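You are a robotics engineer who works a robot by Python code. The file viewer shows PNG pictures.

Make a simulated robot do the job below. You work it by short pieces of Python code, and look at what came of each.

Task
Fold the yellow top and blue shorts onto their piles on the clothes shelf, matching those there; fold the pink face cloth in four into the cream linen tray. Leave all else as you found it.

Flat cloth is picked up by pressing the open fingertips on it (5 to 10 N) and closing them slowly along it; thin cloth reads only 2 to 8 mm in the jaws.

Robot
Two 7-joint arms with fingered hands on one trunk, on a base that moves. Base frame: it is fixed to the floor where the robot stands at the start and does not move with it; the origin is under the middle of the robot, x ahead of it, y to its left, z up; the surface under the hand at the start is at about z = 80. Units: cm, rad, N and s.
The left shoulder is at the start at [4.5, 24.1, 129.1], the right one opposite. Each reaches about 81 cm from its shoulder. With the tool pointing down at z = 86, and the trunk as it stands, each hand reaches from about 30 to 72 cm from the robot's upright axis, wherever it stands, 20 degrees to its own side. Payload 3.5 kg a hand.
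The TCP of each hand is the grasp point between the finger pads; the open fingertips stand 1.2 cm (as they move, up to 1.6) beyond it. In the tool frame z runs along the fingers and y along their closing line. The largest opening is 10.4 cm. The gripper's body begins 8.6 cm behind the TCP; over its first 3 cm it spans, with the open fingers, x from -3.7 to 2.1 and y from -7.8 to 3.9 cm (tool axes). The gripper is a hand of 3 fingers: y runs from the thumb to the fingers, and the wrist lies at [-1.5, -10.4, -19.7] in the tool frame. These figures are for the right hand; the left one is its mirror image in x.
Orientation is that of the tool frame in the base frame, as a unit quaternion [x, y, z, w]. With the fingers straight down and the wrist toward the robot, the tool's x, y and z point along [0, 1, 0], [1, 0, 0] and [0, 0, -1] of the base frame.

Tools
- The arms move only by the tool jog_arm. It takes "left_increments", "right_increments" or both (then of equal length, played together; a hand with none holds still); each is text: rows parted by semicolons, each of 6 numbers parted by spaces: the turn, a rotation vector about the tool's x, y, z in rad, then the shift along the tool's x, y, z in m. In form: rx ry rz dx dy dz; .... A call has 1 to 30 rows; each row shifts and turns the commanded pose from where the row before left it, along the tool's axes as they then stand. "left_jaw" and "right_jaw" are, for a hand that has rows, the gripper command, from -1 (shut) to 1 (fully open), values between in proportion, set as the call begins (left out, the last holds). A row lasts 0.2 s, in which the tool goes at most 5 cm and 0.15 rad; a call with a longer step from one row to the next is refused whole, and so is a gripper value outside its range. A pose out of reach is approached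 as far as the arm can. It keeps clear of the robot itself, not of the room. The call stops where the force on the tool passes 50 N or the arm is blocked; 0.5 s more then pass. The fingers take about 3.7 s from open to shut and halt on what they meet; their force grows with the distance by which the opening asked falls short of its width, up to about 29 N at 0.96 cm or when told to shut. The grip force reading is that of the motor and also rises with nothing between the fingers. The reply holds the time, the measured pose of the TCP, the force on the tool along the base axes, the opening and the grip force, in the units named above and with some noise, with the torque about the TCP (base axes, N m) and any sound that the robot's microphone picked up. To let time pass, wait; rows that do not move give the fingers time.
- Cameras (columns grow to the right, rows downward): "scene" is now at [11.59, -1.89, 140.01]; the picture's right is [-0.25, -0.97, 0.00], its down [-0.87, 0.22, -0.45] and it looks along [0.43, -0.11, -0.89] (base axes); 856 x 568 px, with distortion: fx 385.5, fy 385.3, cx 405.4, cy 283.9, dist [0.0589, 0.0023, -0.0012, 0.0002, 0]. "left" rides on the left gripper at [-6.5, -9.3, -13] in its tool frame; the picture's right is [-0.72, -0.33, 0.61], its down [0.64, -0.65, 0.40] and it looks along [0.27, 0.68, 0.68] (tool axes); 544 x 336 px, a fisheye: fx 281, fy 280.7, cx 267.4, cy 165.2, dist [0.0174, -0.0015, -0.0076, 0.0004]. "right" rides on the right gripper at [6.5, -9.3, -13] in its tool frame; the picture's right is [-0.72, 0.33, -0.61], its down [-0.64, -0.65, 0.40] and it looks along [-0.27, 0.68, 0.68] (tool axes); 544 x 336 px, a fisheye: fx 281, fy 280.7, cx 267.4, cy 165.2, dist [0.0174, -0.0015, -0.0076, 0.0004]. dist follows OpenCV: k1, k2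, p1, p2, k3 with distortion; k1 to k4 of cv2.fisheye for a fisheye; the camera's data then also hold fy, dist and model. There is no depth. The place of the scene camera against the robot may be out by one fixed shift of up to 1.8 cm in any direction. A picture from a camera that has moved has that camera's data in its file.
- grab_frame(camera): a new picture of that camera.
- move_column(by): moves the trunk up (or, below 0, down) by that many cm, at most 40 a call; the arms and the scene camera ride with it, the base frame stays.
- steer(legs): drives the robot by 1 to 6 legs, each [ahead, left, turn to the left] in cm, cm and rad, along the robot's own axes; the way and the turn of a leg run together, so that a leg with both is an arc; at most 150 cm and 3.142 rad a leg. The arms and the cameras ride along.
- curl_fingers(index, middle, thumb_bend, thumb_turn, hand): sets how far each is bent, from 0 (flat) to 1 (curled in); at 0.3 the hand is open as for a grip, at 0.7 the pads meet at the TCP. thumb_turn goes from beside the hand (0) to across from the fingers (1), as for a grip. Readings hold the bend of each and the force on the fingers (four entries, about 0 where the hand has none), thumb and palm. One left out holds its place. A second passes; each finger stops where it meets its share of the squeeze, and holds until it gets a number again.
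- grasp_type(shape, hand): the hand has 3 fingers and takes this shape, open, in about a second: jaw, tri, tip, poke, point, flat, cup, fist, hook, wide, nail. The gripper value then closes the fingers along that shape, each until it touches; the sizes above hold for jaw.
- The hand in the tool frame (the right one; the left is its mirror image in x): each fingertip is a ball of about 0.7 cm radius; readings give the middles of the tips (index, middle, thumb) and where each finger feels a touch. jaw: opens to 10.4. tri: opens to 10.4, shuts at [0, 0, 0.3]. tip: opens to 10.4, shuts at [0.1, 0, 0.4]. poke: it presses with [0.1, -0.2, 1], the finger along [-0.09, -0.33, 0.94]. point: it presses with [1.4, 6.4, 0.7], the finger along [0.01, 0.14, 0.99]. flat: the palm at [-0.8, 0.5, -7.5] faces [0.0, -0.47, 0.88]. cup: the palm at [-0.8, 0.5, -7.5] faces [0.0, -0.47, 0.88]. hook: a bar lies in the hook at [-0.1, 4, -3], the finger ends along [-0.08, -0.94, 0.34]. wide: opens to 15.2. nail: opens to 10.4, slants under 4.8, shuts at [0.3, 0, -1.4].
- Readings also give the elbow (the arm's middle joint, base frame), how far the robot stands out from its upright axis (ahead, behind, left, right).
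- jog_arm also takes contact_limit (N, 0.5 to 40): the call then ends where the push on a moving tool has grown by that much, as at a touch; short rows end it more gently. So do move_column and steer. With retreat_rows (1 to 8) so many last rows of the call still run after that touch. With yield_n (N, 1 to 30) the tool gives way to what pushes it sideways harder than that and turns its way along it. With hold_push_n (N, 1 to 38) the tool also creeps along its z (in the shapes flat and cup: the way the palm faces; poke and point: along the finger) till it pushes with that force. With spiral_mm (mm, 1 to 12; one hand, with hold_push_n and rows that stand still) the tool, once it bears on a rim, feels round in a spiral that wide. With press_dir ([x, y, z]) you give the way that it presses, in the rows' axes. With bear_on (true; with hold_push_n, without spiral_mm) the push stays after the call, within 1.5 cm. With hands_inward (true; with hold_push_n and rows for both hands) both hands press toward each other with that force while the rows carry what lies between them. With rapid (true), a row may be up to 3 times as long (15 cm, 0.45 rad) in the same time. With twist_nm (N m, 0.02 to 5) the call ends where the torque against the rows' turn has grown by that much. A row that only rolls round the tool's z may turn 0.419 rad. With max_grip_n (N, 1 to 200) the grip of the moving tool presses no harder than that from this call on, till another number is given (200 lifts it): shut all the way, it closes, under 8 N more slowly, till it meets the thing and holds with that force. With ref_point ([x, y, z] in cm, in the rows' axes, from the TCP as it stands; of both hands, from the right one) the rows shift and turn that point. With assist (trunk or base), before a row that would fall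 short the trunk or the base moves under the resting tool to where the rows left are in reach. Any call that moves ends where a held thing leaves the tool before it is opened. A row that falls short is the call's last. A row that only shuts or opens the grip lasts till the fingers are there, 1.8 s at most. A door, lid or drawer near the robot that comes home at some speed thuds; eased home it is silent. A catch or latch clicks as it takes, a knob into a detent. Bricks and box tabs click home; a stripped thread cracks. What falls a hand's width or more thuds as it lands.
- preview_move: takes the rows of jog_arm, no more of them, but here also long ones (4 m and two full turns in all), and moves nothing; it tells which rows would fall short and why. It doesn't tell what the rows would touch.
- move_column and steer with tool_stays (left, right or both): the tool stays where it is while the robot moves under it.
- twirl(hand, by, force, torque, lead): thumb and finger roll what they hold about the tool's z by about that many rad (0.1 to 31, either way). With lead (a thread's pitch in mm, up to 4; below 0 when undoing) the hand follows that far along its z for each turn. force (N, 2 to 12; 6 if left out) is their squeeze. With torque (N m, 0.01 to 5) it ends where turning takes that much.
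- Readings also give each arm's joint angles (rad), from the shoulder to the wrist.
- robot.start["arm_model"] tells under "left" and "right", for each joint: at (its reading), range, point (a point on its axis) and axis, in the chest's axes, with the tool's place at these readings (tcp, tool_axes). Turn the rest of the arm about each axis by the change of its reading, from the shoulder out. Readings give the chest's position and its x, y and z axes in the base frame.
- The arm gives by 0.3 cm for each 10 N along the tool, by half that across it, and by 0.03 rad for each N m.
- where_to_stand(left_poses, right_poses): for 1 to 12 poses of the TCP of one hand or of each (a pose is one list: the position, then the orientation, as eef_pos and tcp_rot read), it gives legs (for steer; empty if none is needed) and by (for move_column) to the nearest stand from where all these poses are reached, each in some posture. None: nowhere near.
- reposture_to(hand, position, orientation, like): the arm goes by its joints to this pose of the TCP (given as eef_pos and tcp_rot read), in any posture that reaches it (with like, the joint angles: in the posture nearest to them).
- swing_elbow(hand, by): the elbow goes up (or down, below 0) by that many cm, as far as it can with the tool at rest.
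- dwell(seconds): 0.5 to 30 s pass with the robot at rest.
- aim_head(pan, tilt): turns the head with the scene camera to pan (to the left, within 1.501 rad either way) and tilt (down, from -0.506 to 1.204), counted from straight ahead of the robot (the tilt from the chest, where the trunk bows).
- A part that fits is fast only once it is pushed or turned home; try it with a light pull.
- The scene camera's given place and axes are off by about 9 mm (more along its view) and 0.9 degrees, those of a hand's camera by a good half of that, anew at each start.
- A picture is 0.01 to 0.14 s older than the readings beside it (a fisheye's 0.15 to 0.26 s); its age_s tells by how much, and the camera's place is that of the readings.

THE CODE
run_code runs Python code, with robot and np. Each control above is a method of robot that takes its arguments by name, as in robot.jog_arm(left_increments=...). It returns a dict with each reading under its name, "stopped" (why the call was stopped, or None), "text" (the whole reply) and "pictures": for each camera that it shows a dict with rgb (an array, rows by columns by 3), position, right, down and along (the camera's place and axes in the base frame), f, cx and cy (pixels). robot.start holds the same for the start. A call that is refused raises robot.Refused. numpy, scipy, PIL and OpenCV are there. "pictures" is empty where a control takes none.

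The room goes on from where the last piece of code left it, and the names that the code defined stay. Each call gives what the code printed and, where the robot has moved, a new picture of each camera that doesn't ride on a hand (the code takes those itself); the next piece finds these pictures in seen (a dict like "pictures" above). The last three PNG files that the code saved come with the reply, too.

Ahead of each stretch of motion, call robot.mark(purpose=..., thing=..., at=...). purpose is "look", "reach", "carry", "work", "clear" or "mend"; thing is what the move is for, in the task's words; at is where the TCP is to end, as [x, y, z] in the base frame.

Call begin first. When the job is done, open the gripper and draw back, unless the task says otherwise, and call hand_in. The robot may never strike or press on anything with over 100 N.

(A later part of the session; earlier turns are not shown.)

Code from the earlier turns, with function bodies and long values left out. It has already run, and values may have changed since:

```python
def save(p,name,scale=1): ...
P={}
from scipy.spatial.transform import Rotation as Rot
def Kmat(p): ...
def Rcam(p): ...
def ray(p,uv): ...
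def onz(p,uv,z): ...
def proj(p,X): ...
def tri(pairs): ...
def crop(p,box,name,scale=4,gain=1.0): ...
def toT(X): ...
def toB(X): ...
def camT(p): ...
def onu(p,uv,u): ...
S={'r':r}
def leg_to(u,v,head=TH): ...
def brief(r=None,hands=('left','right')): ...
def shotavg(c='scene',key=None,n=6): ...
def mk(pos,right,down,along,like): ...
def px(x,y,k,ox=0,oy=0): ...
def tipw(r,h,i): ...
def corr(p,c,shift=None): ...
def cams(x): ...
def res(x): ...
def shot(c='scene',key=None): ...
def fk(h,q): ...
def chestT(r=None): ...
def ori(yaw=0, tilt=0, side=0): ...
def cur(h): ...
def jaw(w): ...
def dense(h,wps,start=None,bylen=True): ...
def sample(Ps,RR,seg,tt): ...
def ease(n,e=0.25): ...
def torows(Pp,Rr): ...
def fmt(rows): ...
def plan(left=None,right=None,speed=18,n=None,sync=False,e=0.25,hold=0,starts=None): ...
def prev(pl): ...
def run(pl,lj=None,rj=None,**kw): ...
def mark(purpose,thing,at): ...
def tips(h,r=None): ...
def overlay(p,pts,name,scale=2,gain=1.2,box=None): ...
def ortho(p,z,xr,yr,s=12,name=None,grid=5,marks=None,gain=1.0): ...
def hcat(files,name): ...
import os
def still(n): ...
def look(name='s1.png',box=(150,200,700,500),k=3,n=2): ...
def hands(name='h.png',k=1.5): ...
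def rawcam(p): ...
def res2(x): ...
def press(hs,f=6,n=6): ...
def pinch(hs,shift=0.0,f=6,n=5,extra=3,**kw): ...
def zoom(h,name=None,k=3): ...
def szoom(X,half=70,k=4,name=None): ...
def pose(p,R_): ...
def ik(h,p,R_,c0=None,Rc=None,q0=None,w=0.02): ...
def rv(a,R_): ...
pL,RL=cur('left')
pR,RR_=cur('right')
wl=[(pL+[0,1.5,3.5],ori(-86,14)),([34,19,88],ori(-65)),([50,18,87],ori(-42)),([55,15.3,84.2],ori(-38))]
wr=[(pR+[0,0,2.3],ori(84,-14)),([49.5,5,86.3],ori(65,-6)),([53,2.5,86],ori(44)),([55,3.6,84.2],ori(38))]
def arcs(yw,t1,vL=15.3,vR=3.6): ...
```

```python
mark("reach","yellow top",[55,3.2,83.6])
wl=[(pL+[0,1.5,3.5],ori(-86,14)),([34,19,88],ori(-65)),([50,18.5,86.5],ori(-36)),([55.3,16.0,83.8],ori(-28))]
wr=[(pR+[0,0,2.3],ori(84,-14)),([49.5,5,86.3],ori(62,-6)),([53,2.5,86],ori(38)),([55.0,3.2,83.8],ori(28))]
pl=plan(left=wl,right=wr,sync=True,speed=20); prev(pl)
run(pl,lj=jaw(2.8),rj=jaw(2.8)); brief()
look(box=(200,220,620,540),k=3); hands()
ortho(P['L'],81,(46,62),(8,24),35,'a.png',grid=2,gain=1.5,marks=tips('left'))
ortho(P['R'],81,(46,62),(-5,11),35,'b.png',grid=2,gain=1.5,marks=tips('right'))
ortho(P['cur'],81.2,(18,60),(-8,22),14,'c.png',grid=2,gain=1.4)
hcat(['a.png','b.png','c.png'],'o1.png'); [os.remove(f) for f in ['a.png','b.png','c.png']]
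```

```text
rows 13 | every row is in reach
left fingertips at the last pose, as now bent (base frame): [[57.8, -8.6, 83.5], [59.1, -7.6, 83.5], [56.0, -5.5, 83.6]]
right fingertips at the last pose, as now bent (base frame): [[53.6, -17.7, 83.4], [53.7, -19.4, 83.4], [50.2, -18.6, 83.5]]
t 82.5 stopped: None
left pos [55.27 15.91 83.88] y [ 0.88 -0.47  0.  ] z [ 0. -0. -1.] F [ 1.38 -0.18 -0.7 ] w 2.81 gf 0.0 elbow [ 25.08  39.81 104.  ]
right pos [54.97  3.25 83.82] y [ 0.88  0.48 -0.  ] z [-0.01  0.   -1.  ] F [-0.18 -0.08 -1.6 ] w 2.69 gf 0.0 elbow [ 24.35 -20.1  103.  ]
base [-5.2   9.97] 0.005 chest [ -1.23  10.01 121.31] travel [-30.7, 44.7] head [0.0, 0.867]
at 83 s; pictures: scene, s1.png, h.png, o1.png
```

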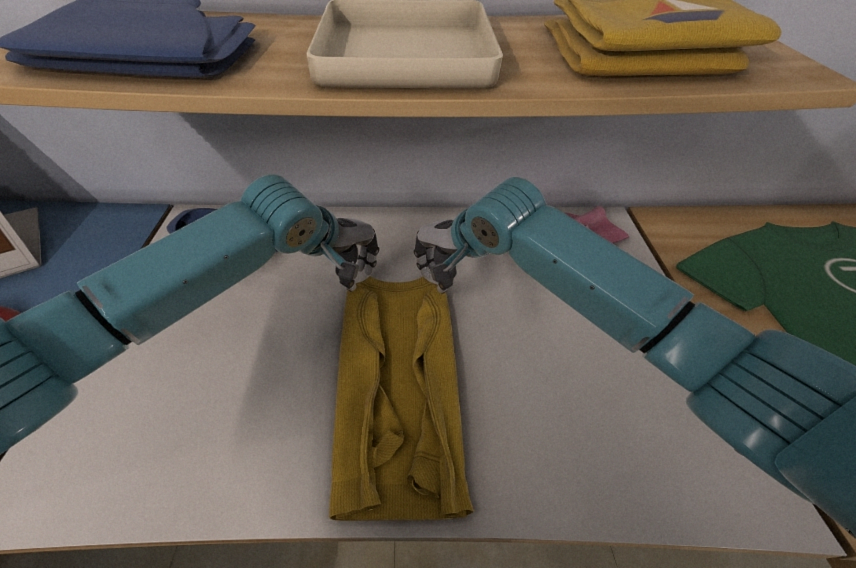

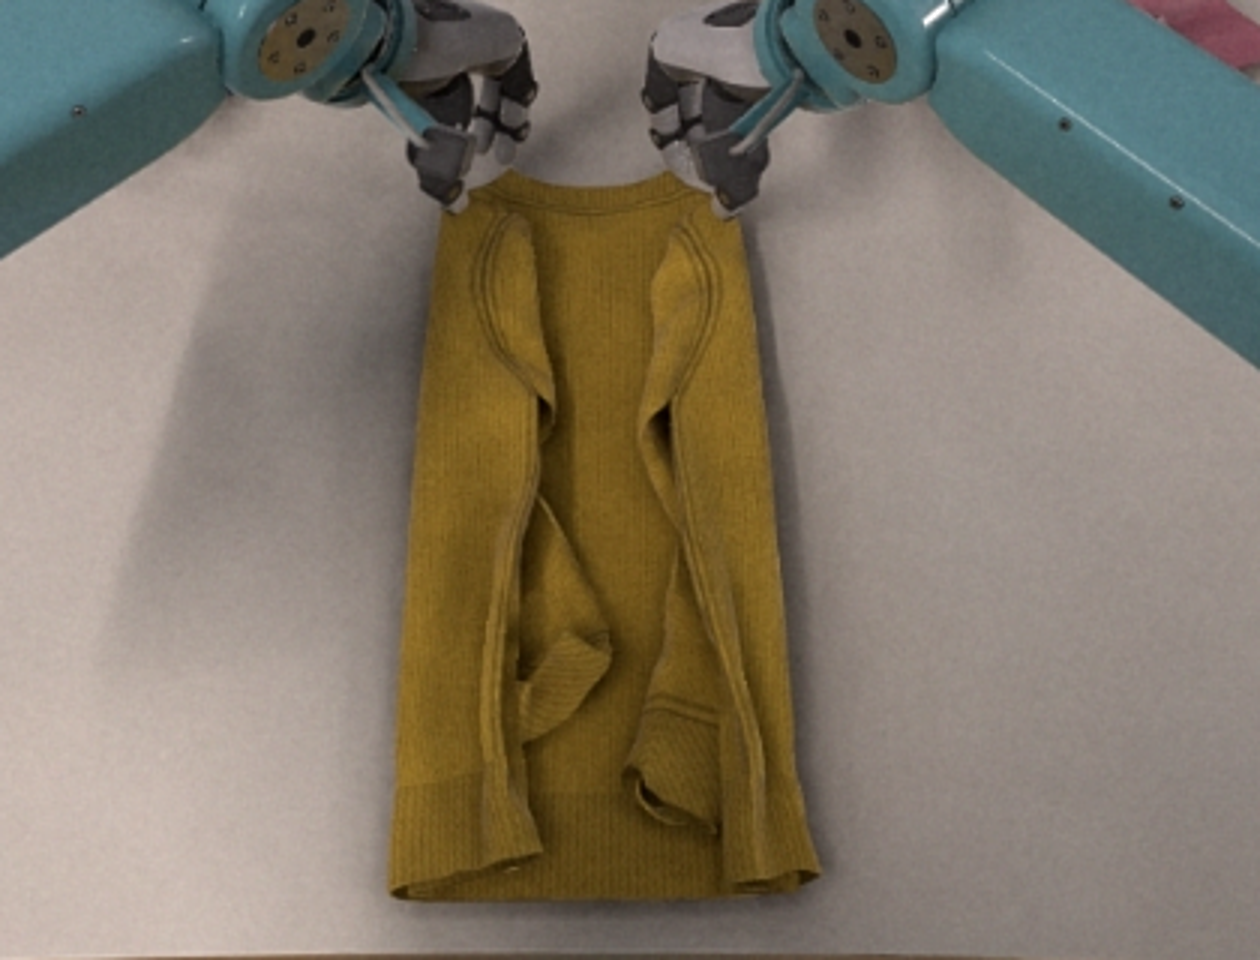

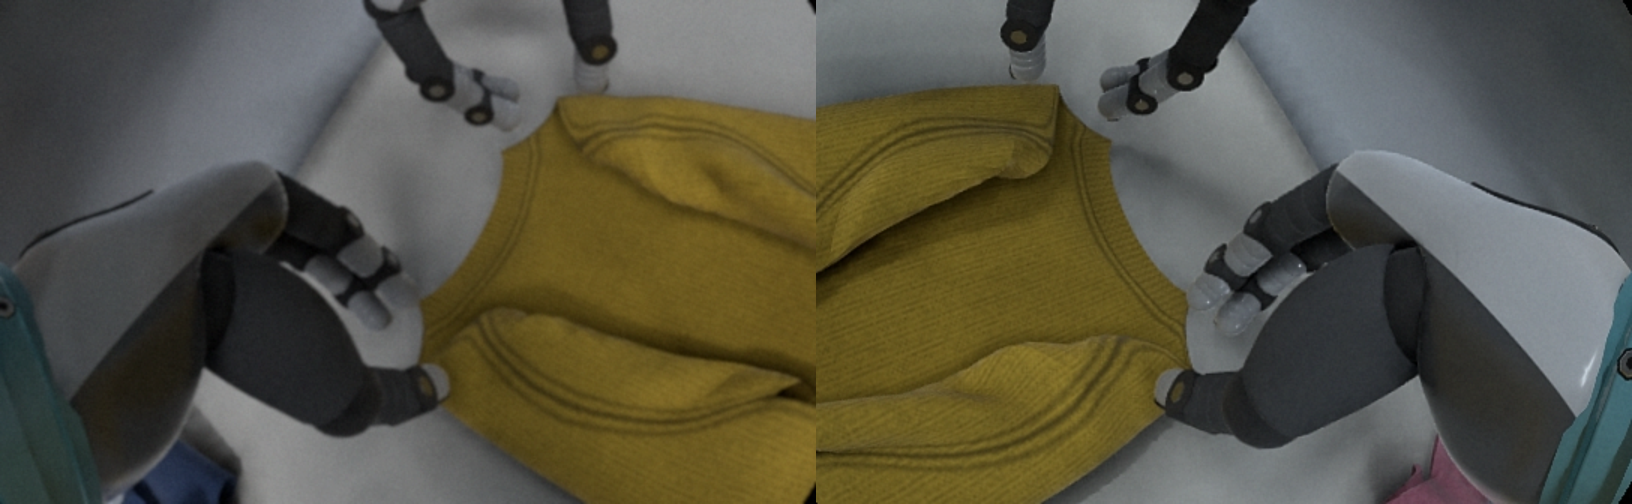

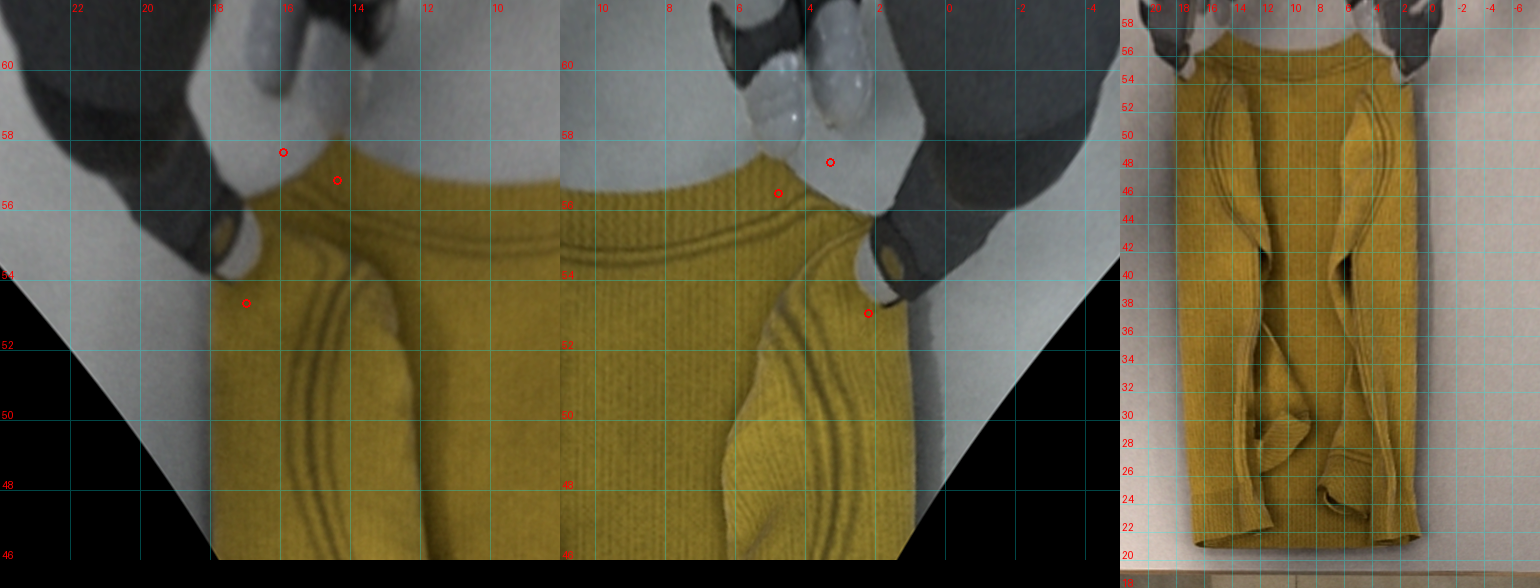

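```python
mark("reach","yellow top",[54.8,3.3,81.3])
run(plan(left=[[55.2,15.85,82.0]],right=[[54.9,3.35,82.0]],n=4))
press(['left','right'],5.5,5); brief()
pinch(['left','right'],-0.4,f=5.5,extra=4,max_grip_n=16); brief(); print(S['r']['left_fingertips'],S['r']['right_fingertips'])
hcat([zoom('left'),zoom('right')],'h0.png')
mark("work","yellow top",[26.5,3.0,84.5])
pL,_=cur('left');pR,_=cur('right')
pts=[(53.8,84.5,1,28),(51,88.2,3,30),(46,91.8,8,33),(41,93,12,36)]
wl=[([u,pL[1],z],rv(t,ori(-y))) for u,z,t,y in pts]; wr=[([u-0.3,pR[1],z],rv(t,ori(y))) for u,z,t,y in pts]
run(plan(left=wl,right=wr,sync=True,speed=11)); brief(); print(S['r']['left_fingertips'],S['r']['right_fingertips'])
look(box=(200,180,620,540),k=3); hands()
```

```text
t 85.1 stopped: None
left pos [55.19 15.8  81.38] y [ 0.88 -0.47  0.  ] z [ 0.  0. -1.] F [1.97 0.73 5.7 ] w 2.85 gf 0.0 elbow [ 24.63  39.07 103.2 ]
right pos [54.98  3.36 81.44] y [ 0.88  0.47 -0.  ] z [-0. -0. -1.] F [-1.37 -1.12  5.9 ] w 2.81 gf 0.0 elbow [ 24.   -19.28 102.3 ]
base [-5.2   9.97] 0.005 chest [ -1.35  10.   121.33] travel [-30.7, 44.7] head [0.0, 0.867]
t 87.1 stopped: None
left pos [54.83 15.87 81.47] y [ 0.88 -0.47  0.01] z [ 0.01 -0.   -1.  ] F [ 1.09 -1.82  3.8 ] w 0.0 gf 15.8 elbow [ 24.43  39.54 103.  ]
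right pos [54.62  3.28 81.48] y [0.88 0.47 0.  ] z [-0.  0. -1.] F [-1.06  0.2   5.2 ] w 0.0 gf 15.8 elbow [ 23.75 -19.71 102.1 ]
base [-5.2   9.97] 0.005 chest [ -1.33   9.99 121.32] travel [-30.7, 44.7] head [0.0, 0.867]
[[-0.41, 0.08, 0.48], [1.15, 0.31, 0.36], [0.12, -1.14, 0.44]] [[0.64, -0.35, 0.2], [-0.99, 0.21, 0.38], [-0.09, -0.83, 0.33]]
t 90.2 stopped: None
left pos [41.05 16.07 92.69] y [ 0.79 -0.59  0.17] z [ 0.21 -0.   -0.98] F [ 2.38  0.03 -1.1 ] w 0.0 gf 15.9 elbow [ 19.8   48.43 102.5 ]
right pos [40.65  3.17 92.57] y [0.79 0.59 0.17] z [ 0.21 -0.   -0.98] F [ 0.55  0.23 -1.8 ] w 0.0 gf 16.3 elbow [ 18.32 -28.19 100.9 ]
base [-5.2   9.97] 0.005 chest [ -1.23  10.01 121.34] travel [-30.7, 44.7] head [0.0, 0.867]
[[-0.55, 0.1, 0.42], [1.1, 0.14, 0.44], [0.14, -1.02, 0.48]] [[0.72, -0.48, 0.19], [-1.03, 0.34, 0.5], [-0.27, -0.63, 0.35]]
at 93 s; pictures: scene, h0.png, s1.png, h.png
```

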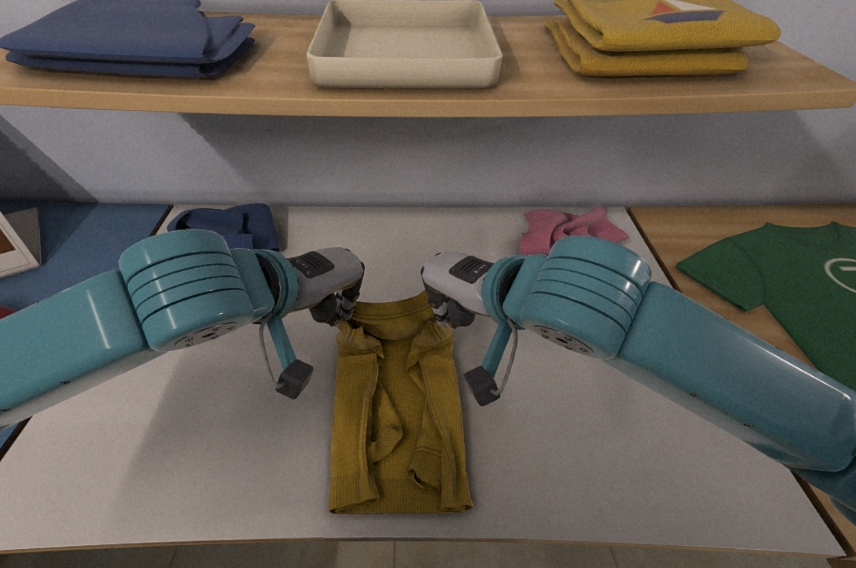

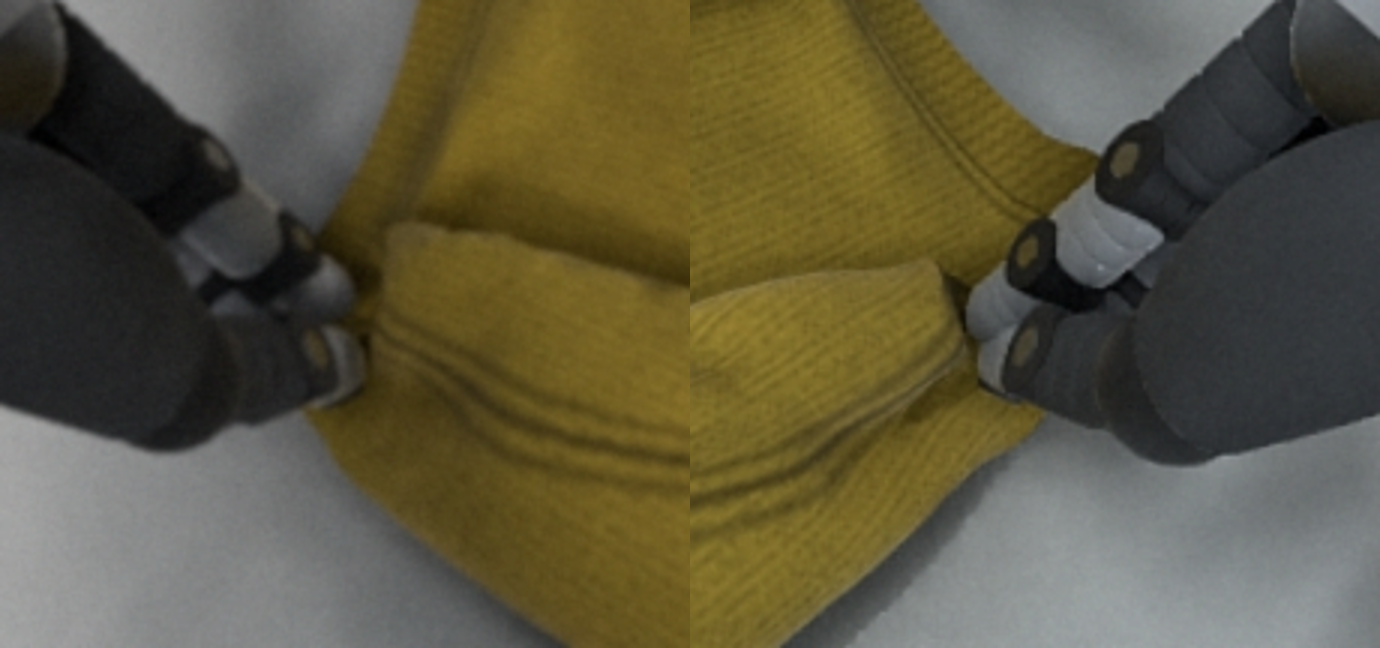

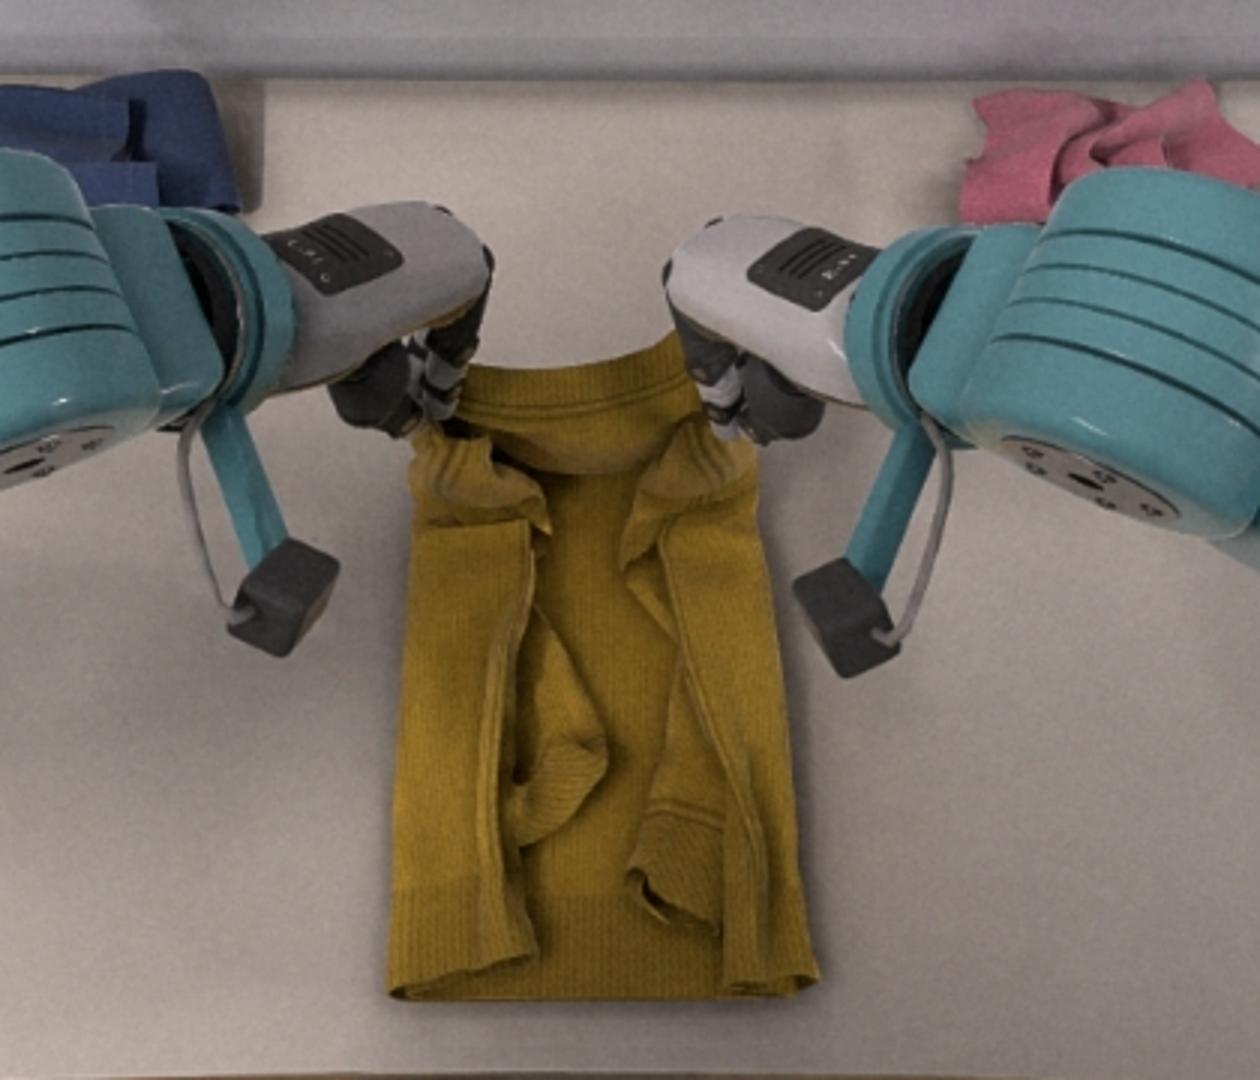

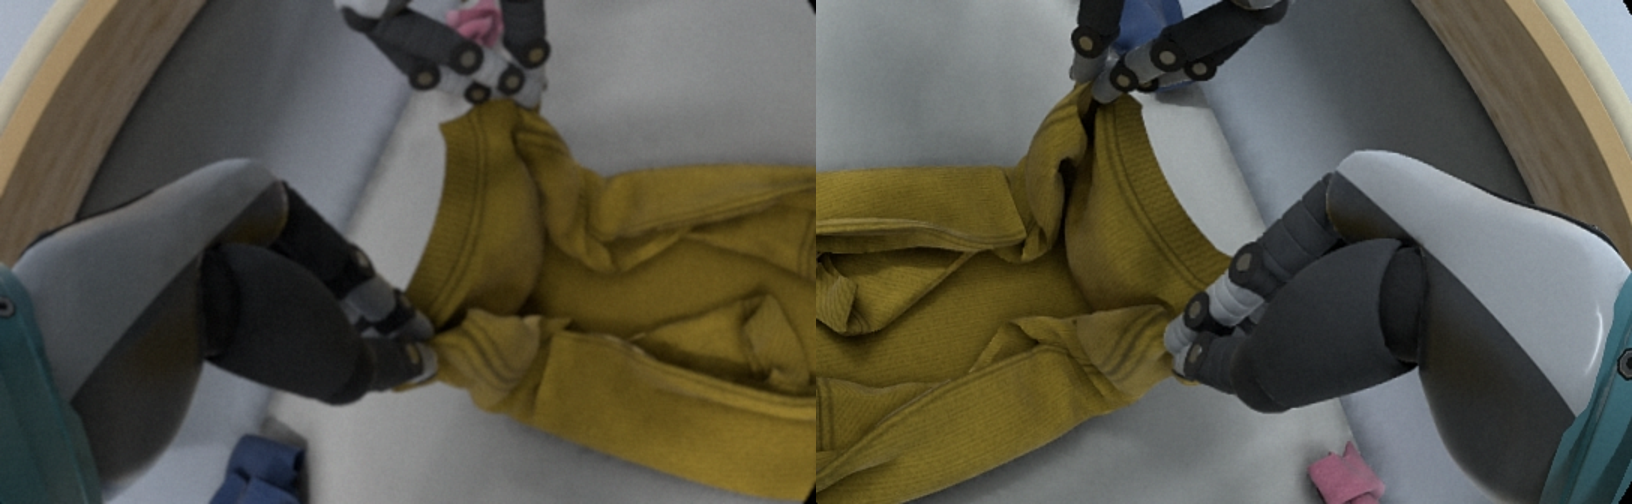

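```python
pts=[(33,90.8,18,38),(28,86.8,22,38),(26.6,84.3,24,38)]
wl=[([u,15.6,z],rv(t,ori(-y))) for u,z,t,y in pts]; wr=[([u-0.3,2.9,z],rv(t,ori(y))) for u,z,t,y in pts]
pl=plan(left=wl,right=wr,sync=True,speed=11); prev(pl)
run(pl); brief(); print(S['r']['left_fingertips'],S['r']['right_fingertips'])
look(box=(200,300,620,568),k=3); hands()
ortho(P['cur'],82.5,(16,46),(-6,24),25,'o1.png',grid=2,gain=1.4)
```

```text
rows 10 | every row is in reach
left fingertips at the last pose, as now bent (base frame): [[30.3, 3.6, 83.9], [31.7, 4.4, 84.3], [30.3, 4.8, 83.6]]
right fingertips at the last pose, as now bent (base frame): [[24.9, -7.0, 83.9], [26.1, -8.7, 84.3], [24.9, -8.0, 83.9]]
t 99.9 stopped: None
left pos [26.58 15.51 84.29] y [ 0.72 -0.61  0.31] z [ 0.4   0.   -0.92] F [ 2.5  -1.55  0.  ] w 0.0 gf 15.9 elbow [ 8.34 50.64 96.9 ]
right pos [26.27  2.9  84.32] y [0.72 0.61 0.32] z [ 0.4  -0.   -0.91] F [ 0.52 -0.21 -1.5 ] w 0.0 gf 16.0 elbow [  5.67 -31.91  97.1 ]
base [-5.2   9.97] 0.005 chest [ -1.22  10.   121.35] travel [-30.7, 44.7] head [0.0, 0.867]
[[-0.55, 0.1, 0.42], [1.17, 0.08, 0.45], [-0.04, -0.99, 0.41]] [[0.72, -0.48, 0.19], [-1.23, 0.4, 0.5], [-0.27, -0.63, 0.35]]
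at 102 s; pictures: scene, s1.png, h.png, o1.png
```

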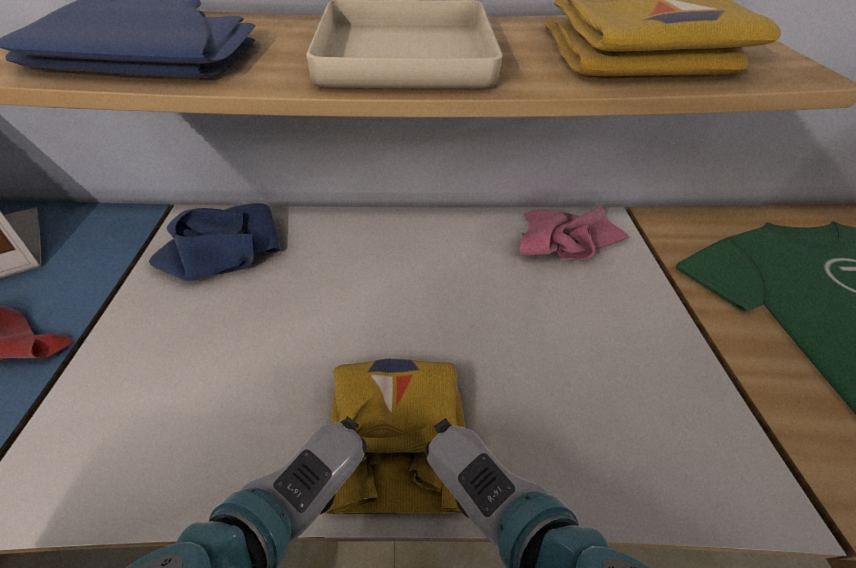

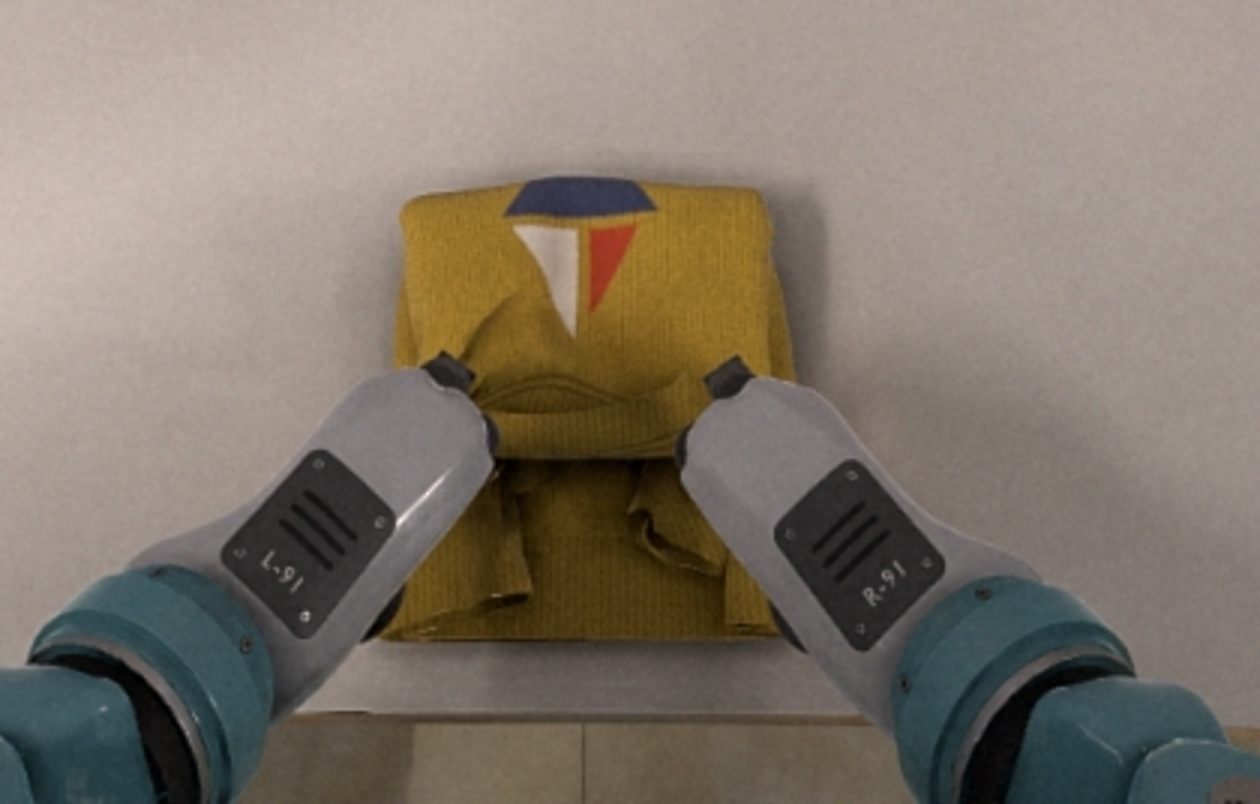

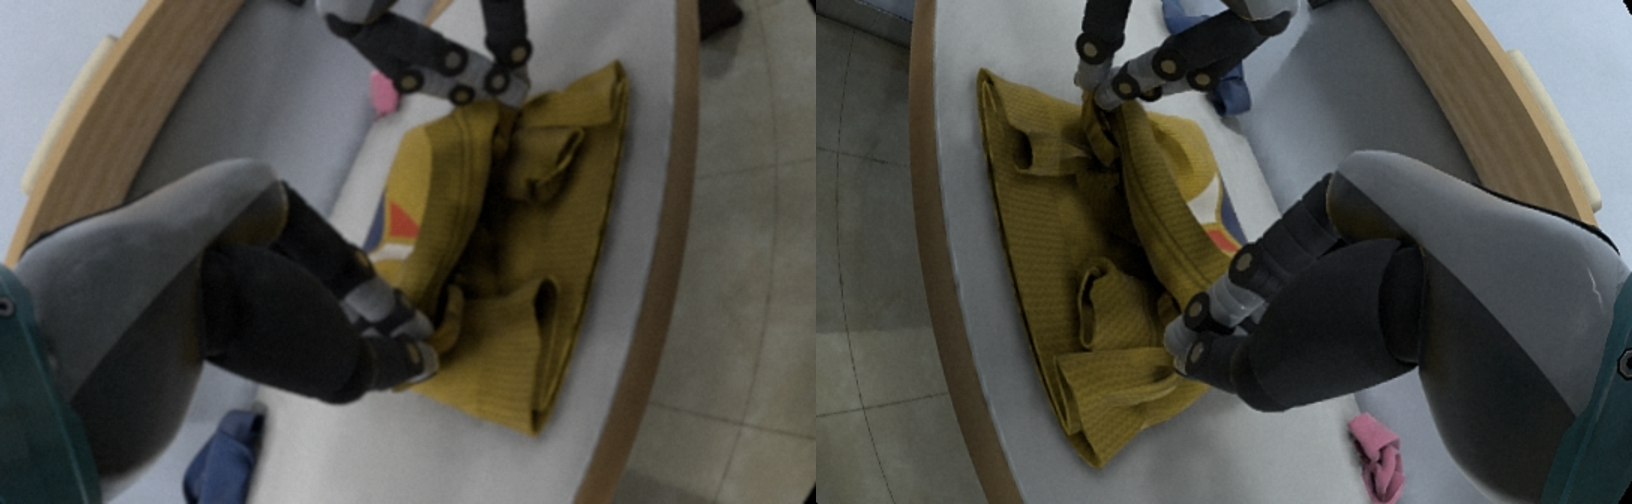

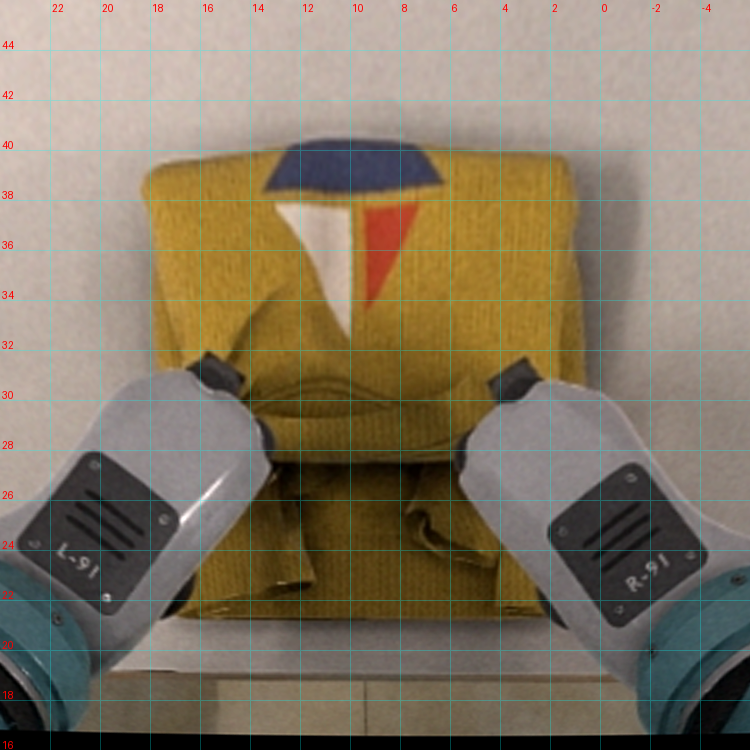

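```python
mark("work","yellow top",[24.2,2.9,83.8])
pL,RL=cur('left');pR,RR_=cur('right')
pl=plan(left=[pL+[-2.2,0,-0.5]],right=[pR+[-2.2,0,-0.5]],n=4)
prev(plan(left=[pL+[-7,0,0]],right=[pR+[-7,0,0]],n=8))
run(pl)
mark("clear","yellow top",[20,2.9,84])
pL,RL=cur('left');pR,RR_=cur('right')
run(plan(left=[pL+[-1,0,-0.2],pL+[-4.6,-0.4,-0.3]],right=[pR+[-1,0,-0.2],pR+[-4.6,0.4,-0.3]],n=8,e=0.1),lj=jaw(2.0),rj=jaw(2.0)); brief()
look(box=(200,300,620,568),k=3); hands()
```

```text
rows 8 | left hand would fall short: row 2, 3, 4, 5, 6, 7, 8 (row 2: the arm would meet the robot's body; short by 0.9 cm and 0.0 rad; the last pose is in reach with the trunk moved by 10.0 cm; with assist the robot looks for a place from which the rows are in reach)
right hand would fall short: row 3, 4, 5, 6, 7, 8 (row 3: the arm would meet the robot's body; short by 1.1 cm and 0.0 rad; the last pose is in reach with the trunk moved by 10.0 cm; with assist the robot looks for a place from which the rows are in reach)
left fingertips at the last pose, as now bent (base frame): [[23.9, 6.3, 83.9], [25.2, 7.1, 84.3], [23.8, 7.5, 83.6]]
right fingertips at the last pose, as now bent (base frame): [[18.
t 104.7 stopped: None
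left pos [26.01 15.55 84.15] y [ 0.72 -0.61  0.31] z [ 0.4   0.   -0.92] F [ 2.3  -1.85 -0.1 ] w 1.4 gf 0.1 elbow [ 7.89 50.67 96.8 ]
right pos [24.77  2.92 83.98] y [0.72 0.61 0.32] z [ 0.4  -0.   -0.91] F [ 0.52 -0.21 -1.7 ] w 1.52 gf 0.1 elbow [  4.51 -31.97  97.  ]
base [-5.2   9.97] 0.005 chest [ -1.22  10.   121.34] travel [-30.7, 44.7] head [0.0, 0.867]
at 105 s; pictures: scene, s1.png, h.png
```

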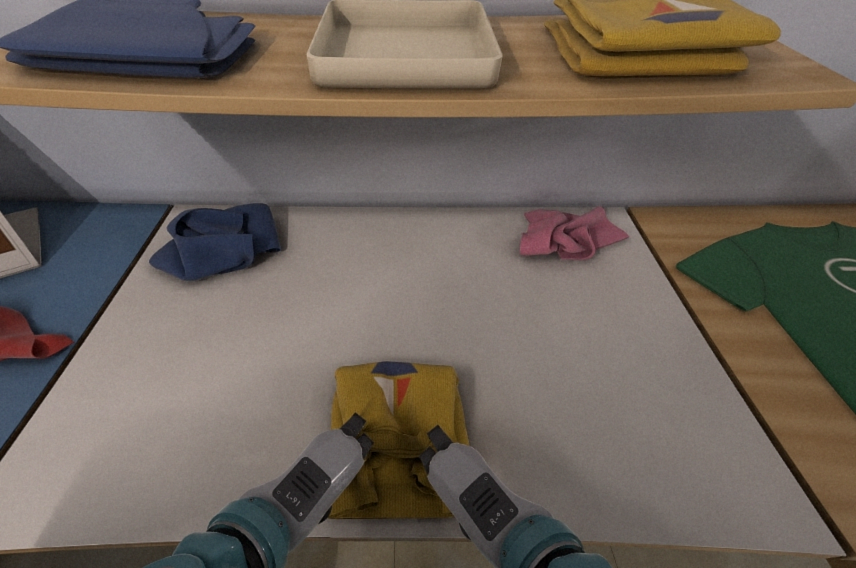

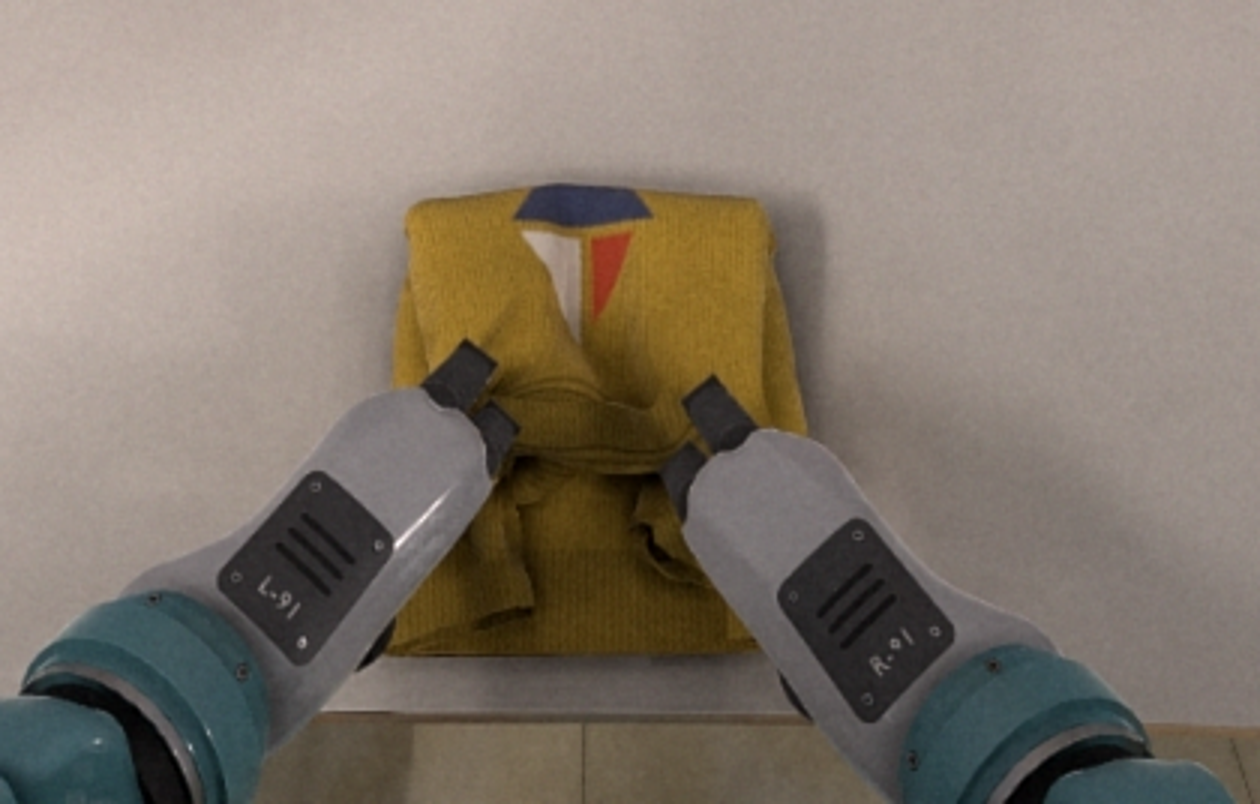

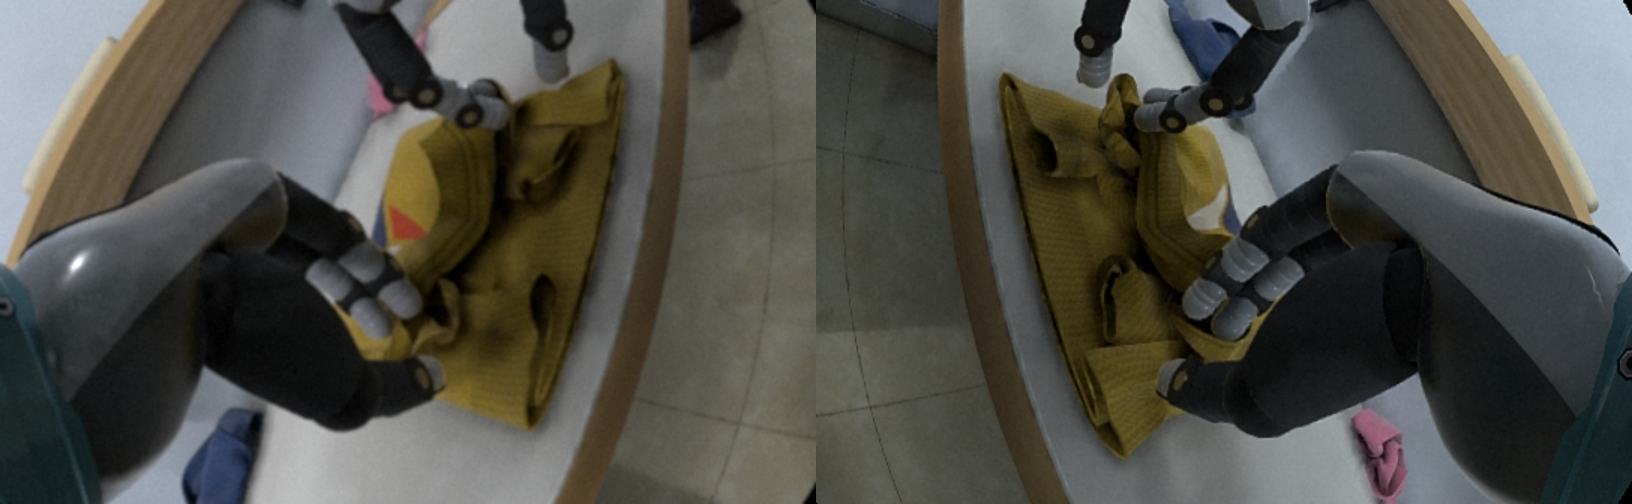

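```python
def ok(pl):
    import io,contextlib
    with contextlib.redirect_stdout(io.StringIO()): r_=prev(pl)
    if 'every row is in reach' not in r_['text']:
        print(r_['text'][:900]); return False
    return True
def go(pl,**kw):
    if not ok(pl): raise RuntimeError('short')
    return run(pl,**kw)
mark("work","yellow top",[20.8,4,83.5])
wl=[([25.3,15.2,83.7],rv(16,ori(-42))),([20.8,14.4,83.4],rv(0,ori(-48)))]
wr=[([24.4,3.3,83.6],rv(16,ori(42))),([20.4,4.0,83.4],rv(0,ori(48)))]
pl=plan(left=wl,right=wr,sync=True,n=10,e=0.1)
print(ok(pl))
wl=[([25.3,15.2,83.7],rv(16,ori(-38))),([20.8,14.4,83.4],rv(-3,ori(-38)))]
wr=[([24.4,3.3,83.6],rv(16,ori(38))),([20.4,4.0,83.4],rv(-3,ori(38)))]
pl2=plan(left=wl,right=wr,sync=True,n=10,e=0.1)
print(ok(pl2))
```

```text
left hand would fall short: row 6, 7, 8, 9, 10 (row 6: the arm would meet the robot's body; short by 0.5 cm and 0.035 rad; the last pose is in reach with the trunk moved by 5.0 cm; with assist the robot looks for a place from which the rows are in reach)
right hand would fall short: row 7, 8, 9, 10 (row 7: the arm would meet the robot's body; short by 0.7 cm and 0.052 rad; the last pose is in reach with the trunk moved by 5.0 cm; with assist the robot looks for a place from which the rows are in reach)
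left fingertips at the last pose, as now bent (base frame): [[24.8, 3.4, 83.0], [26.4, 3.9, 83.0], [24.2, 6.9, 83.1]]
right fingertips at the last pose, as now bent (base frame): [[21.7, -3.0, 83.0], [22.4, -4.5, 83.0], [18.8, -5.0, 83.1]]
False
left hand would fall short: row 5, 6, 7, 8, 9, 10 (row 5: the arm would meet the robot's body; short by 0.5 cm and 0.052 rad; the last pose is in reach with the trunk moved by 5.0 cm; with assist the robot looks for a place from which the rows are in reach)
right hand would fall short: row 5, 6, 7, 8, 9, 10 (row 5: the arm would meet the robot's body; short by 0.4 cm and 0.052 rad; the last pose is in reach with the trunk moved by 5.0 cm; with assist the robot looks for a place from which the rows are in reach)
left fingertips at the last pose, as now bent (base frame): [[25.1, 3.4, 83.0], [26.5, 4.3, 82.9], [23.9, 6.8, 83.2]]
right fingertips at the last pose, as now bent (base frame): [[21.8, -3.2, 83.0], [22.3, -4.9, 82.9], [18.6, -4.7, 83.2]]
False
at 105 s; pictures: scene
```

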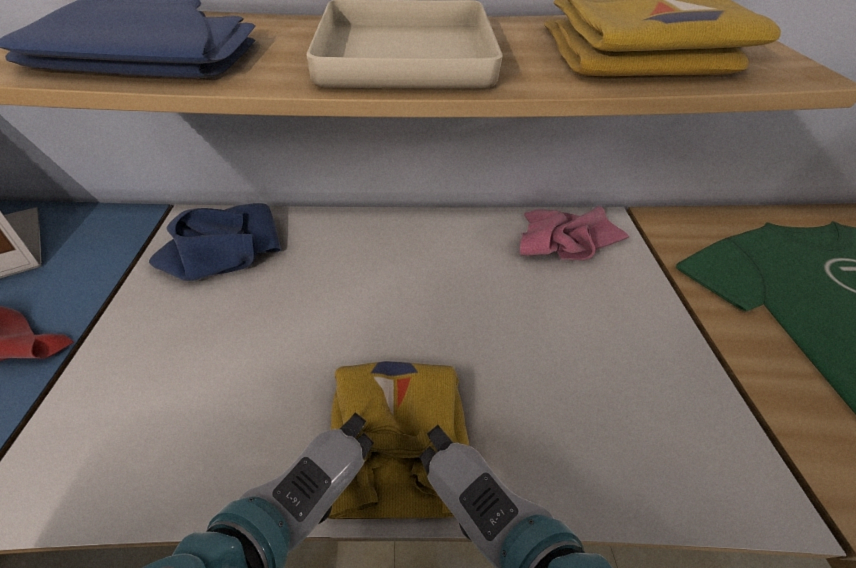

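```python
wl=[([25.6,15.0,83.5],rv(10,ori(-40)))]
wr=[([24.9,3.5,83.45],rv(10,ori(40)))]
go(plan(left=wl,right=wr,sync=True,n=4,e=0.1))
S['r']=robot.steer(legs=[[-5.0,0,0]]); brief()
look(box=(200,300,620,568),k=3); hands()
```

```text
t 108.0 stopped: None
left pos [20.57 14.97 83.54] y [ 0.75 -0.65  0.14] z [ 0.18 -0.   -0.98] F [ 2.19 -0.81 -0.6 ] w 2.18 gf 0.0 elbow [ 6.17 50.38 97.8 ]
right pos [19.91  3.45 83.5 ] y [0.76 0.64 0.13] z [ 0.18 -0.   -0.98] F [ 0.21 -0.24 -2.5 ] w 1.99 gf 0.1 elbow [  3.12 -31.25  97.2 ]
base [-10.65  10.1 ] 0.006 chest [ -6.26   9.99 121.3 ] travel [-30.7, 44.7] head [0.0, 0.867]
at 108 s; pictures: scene, s1.png, h.png
```

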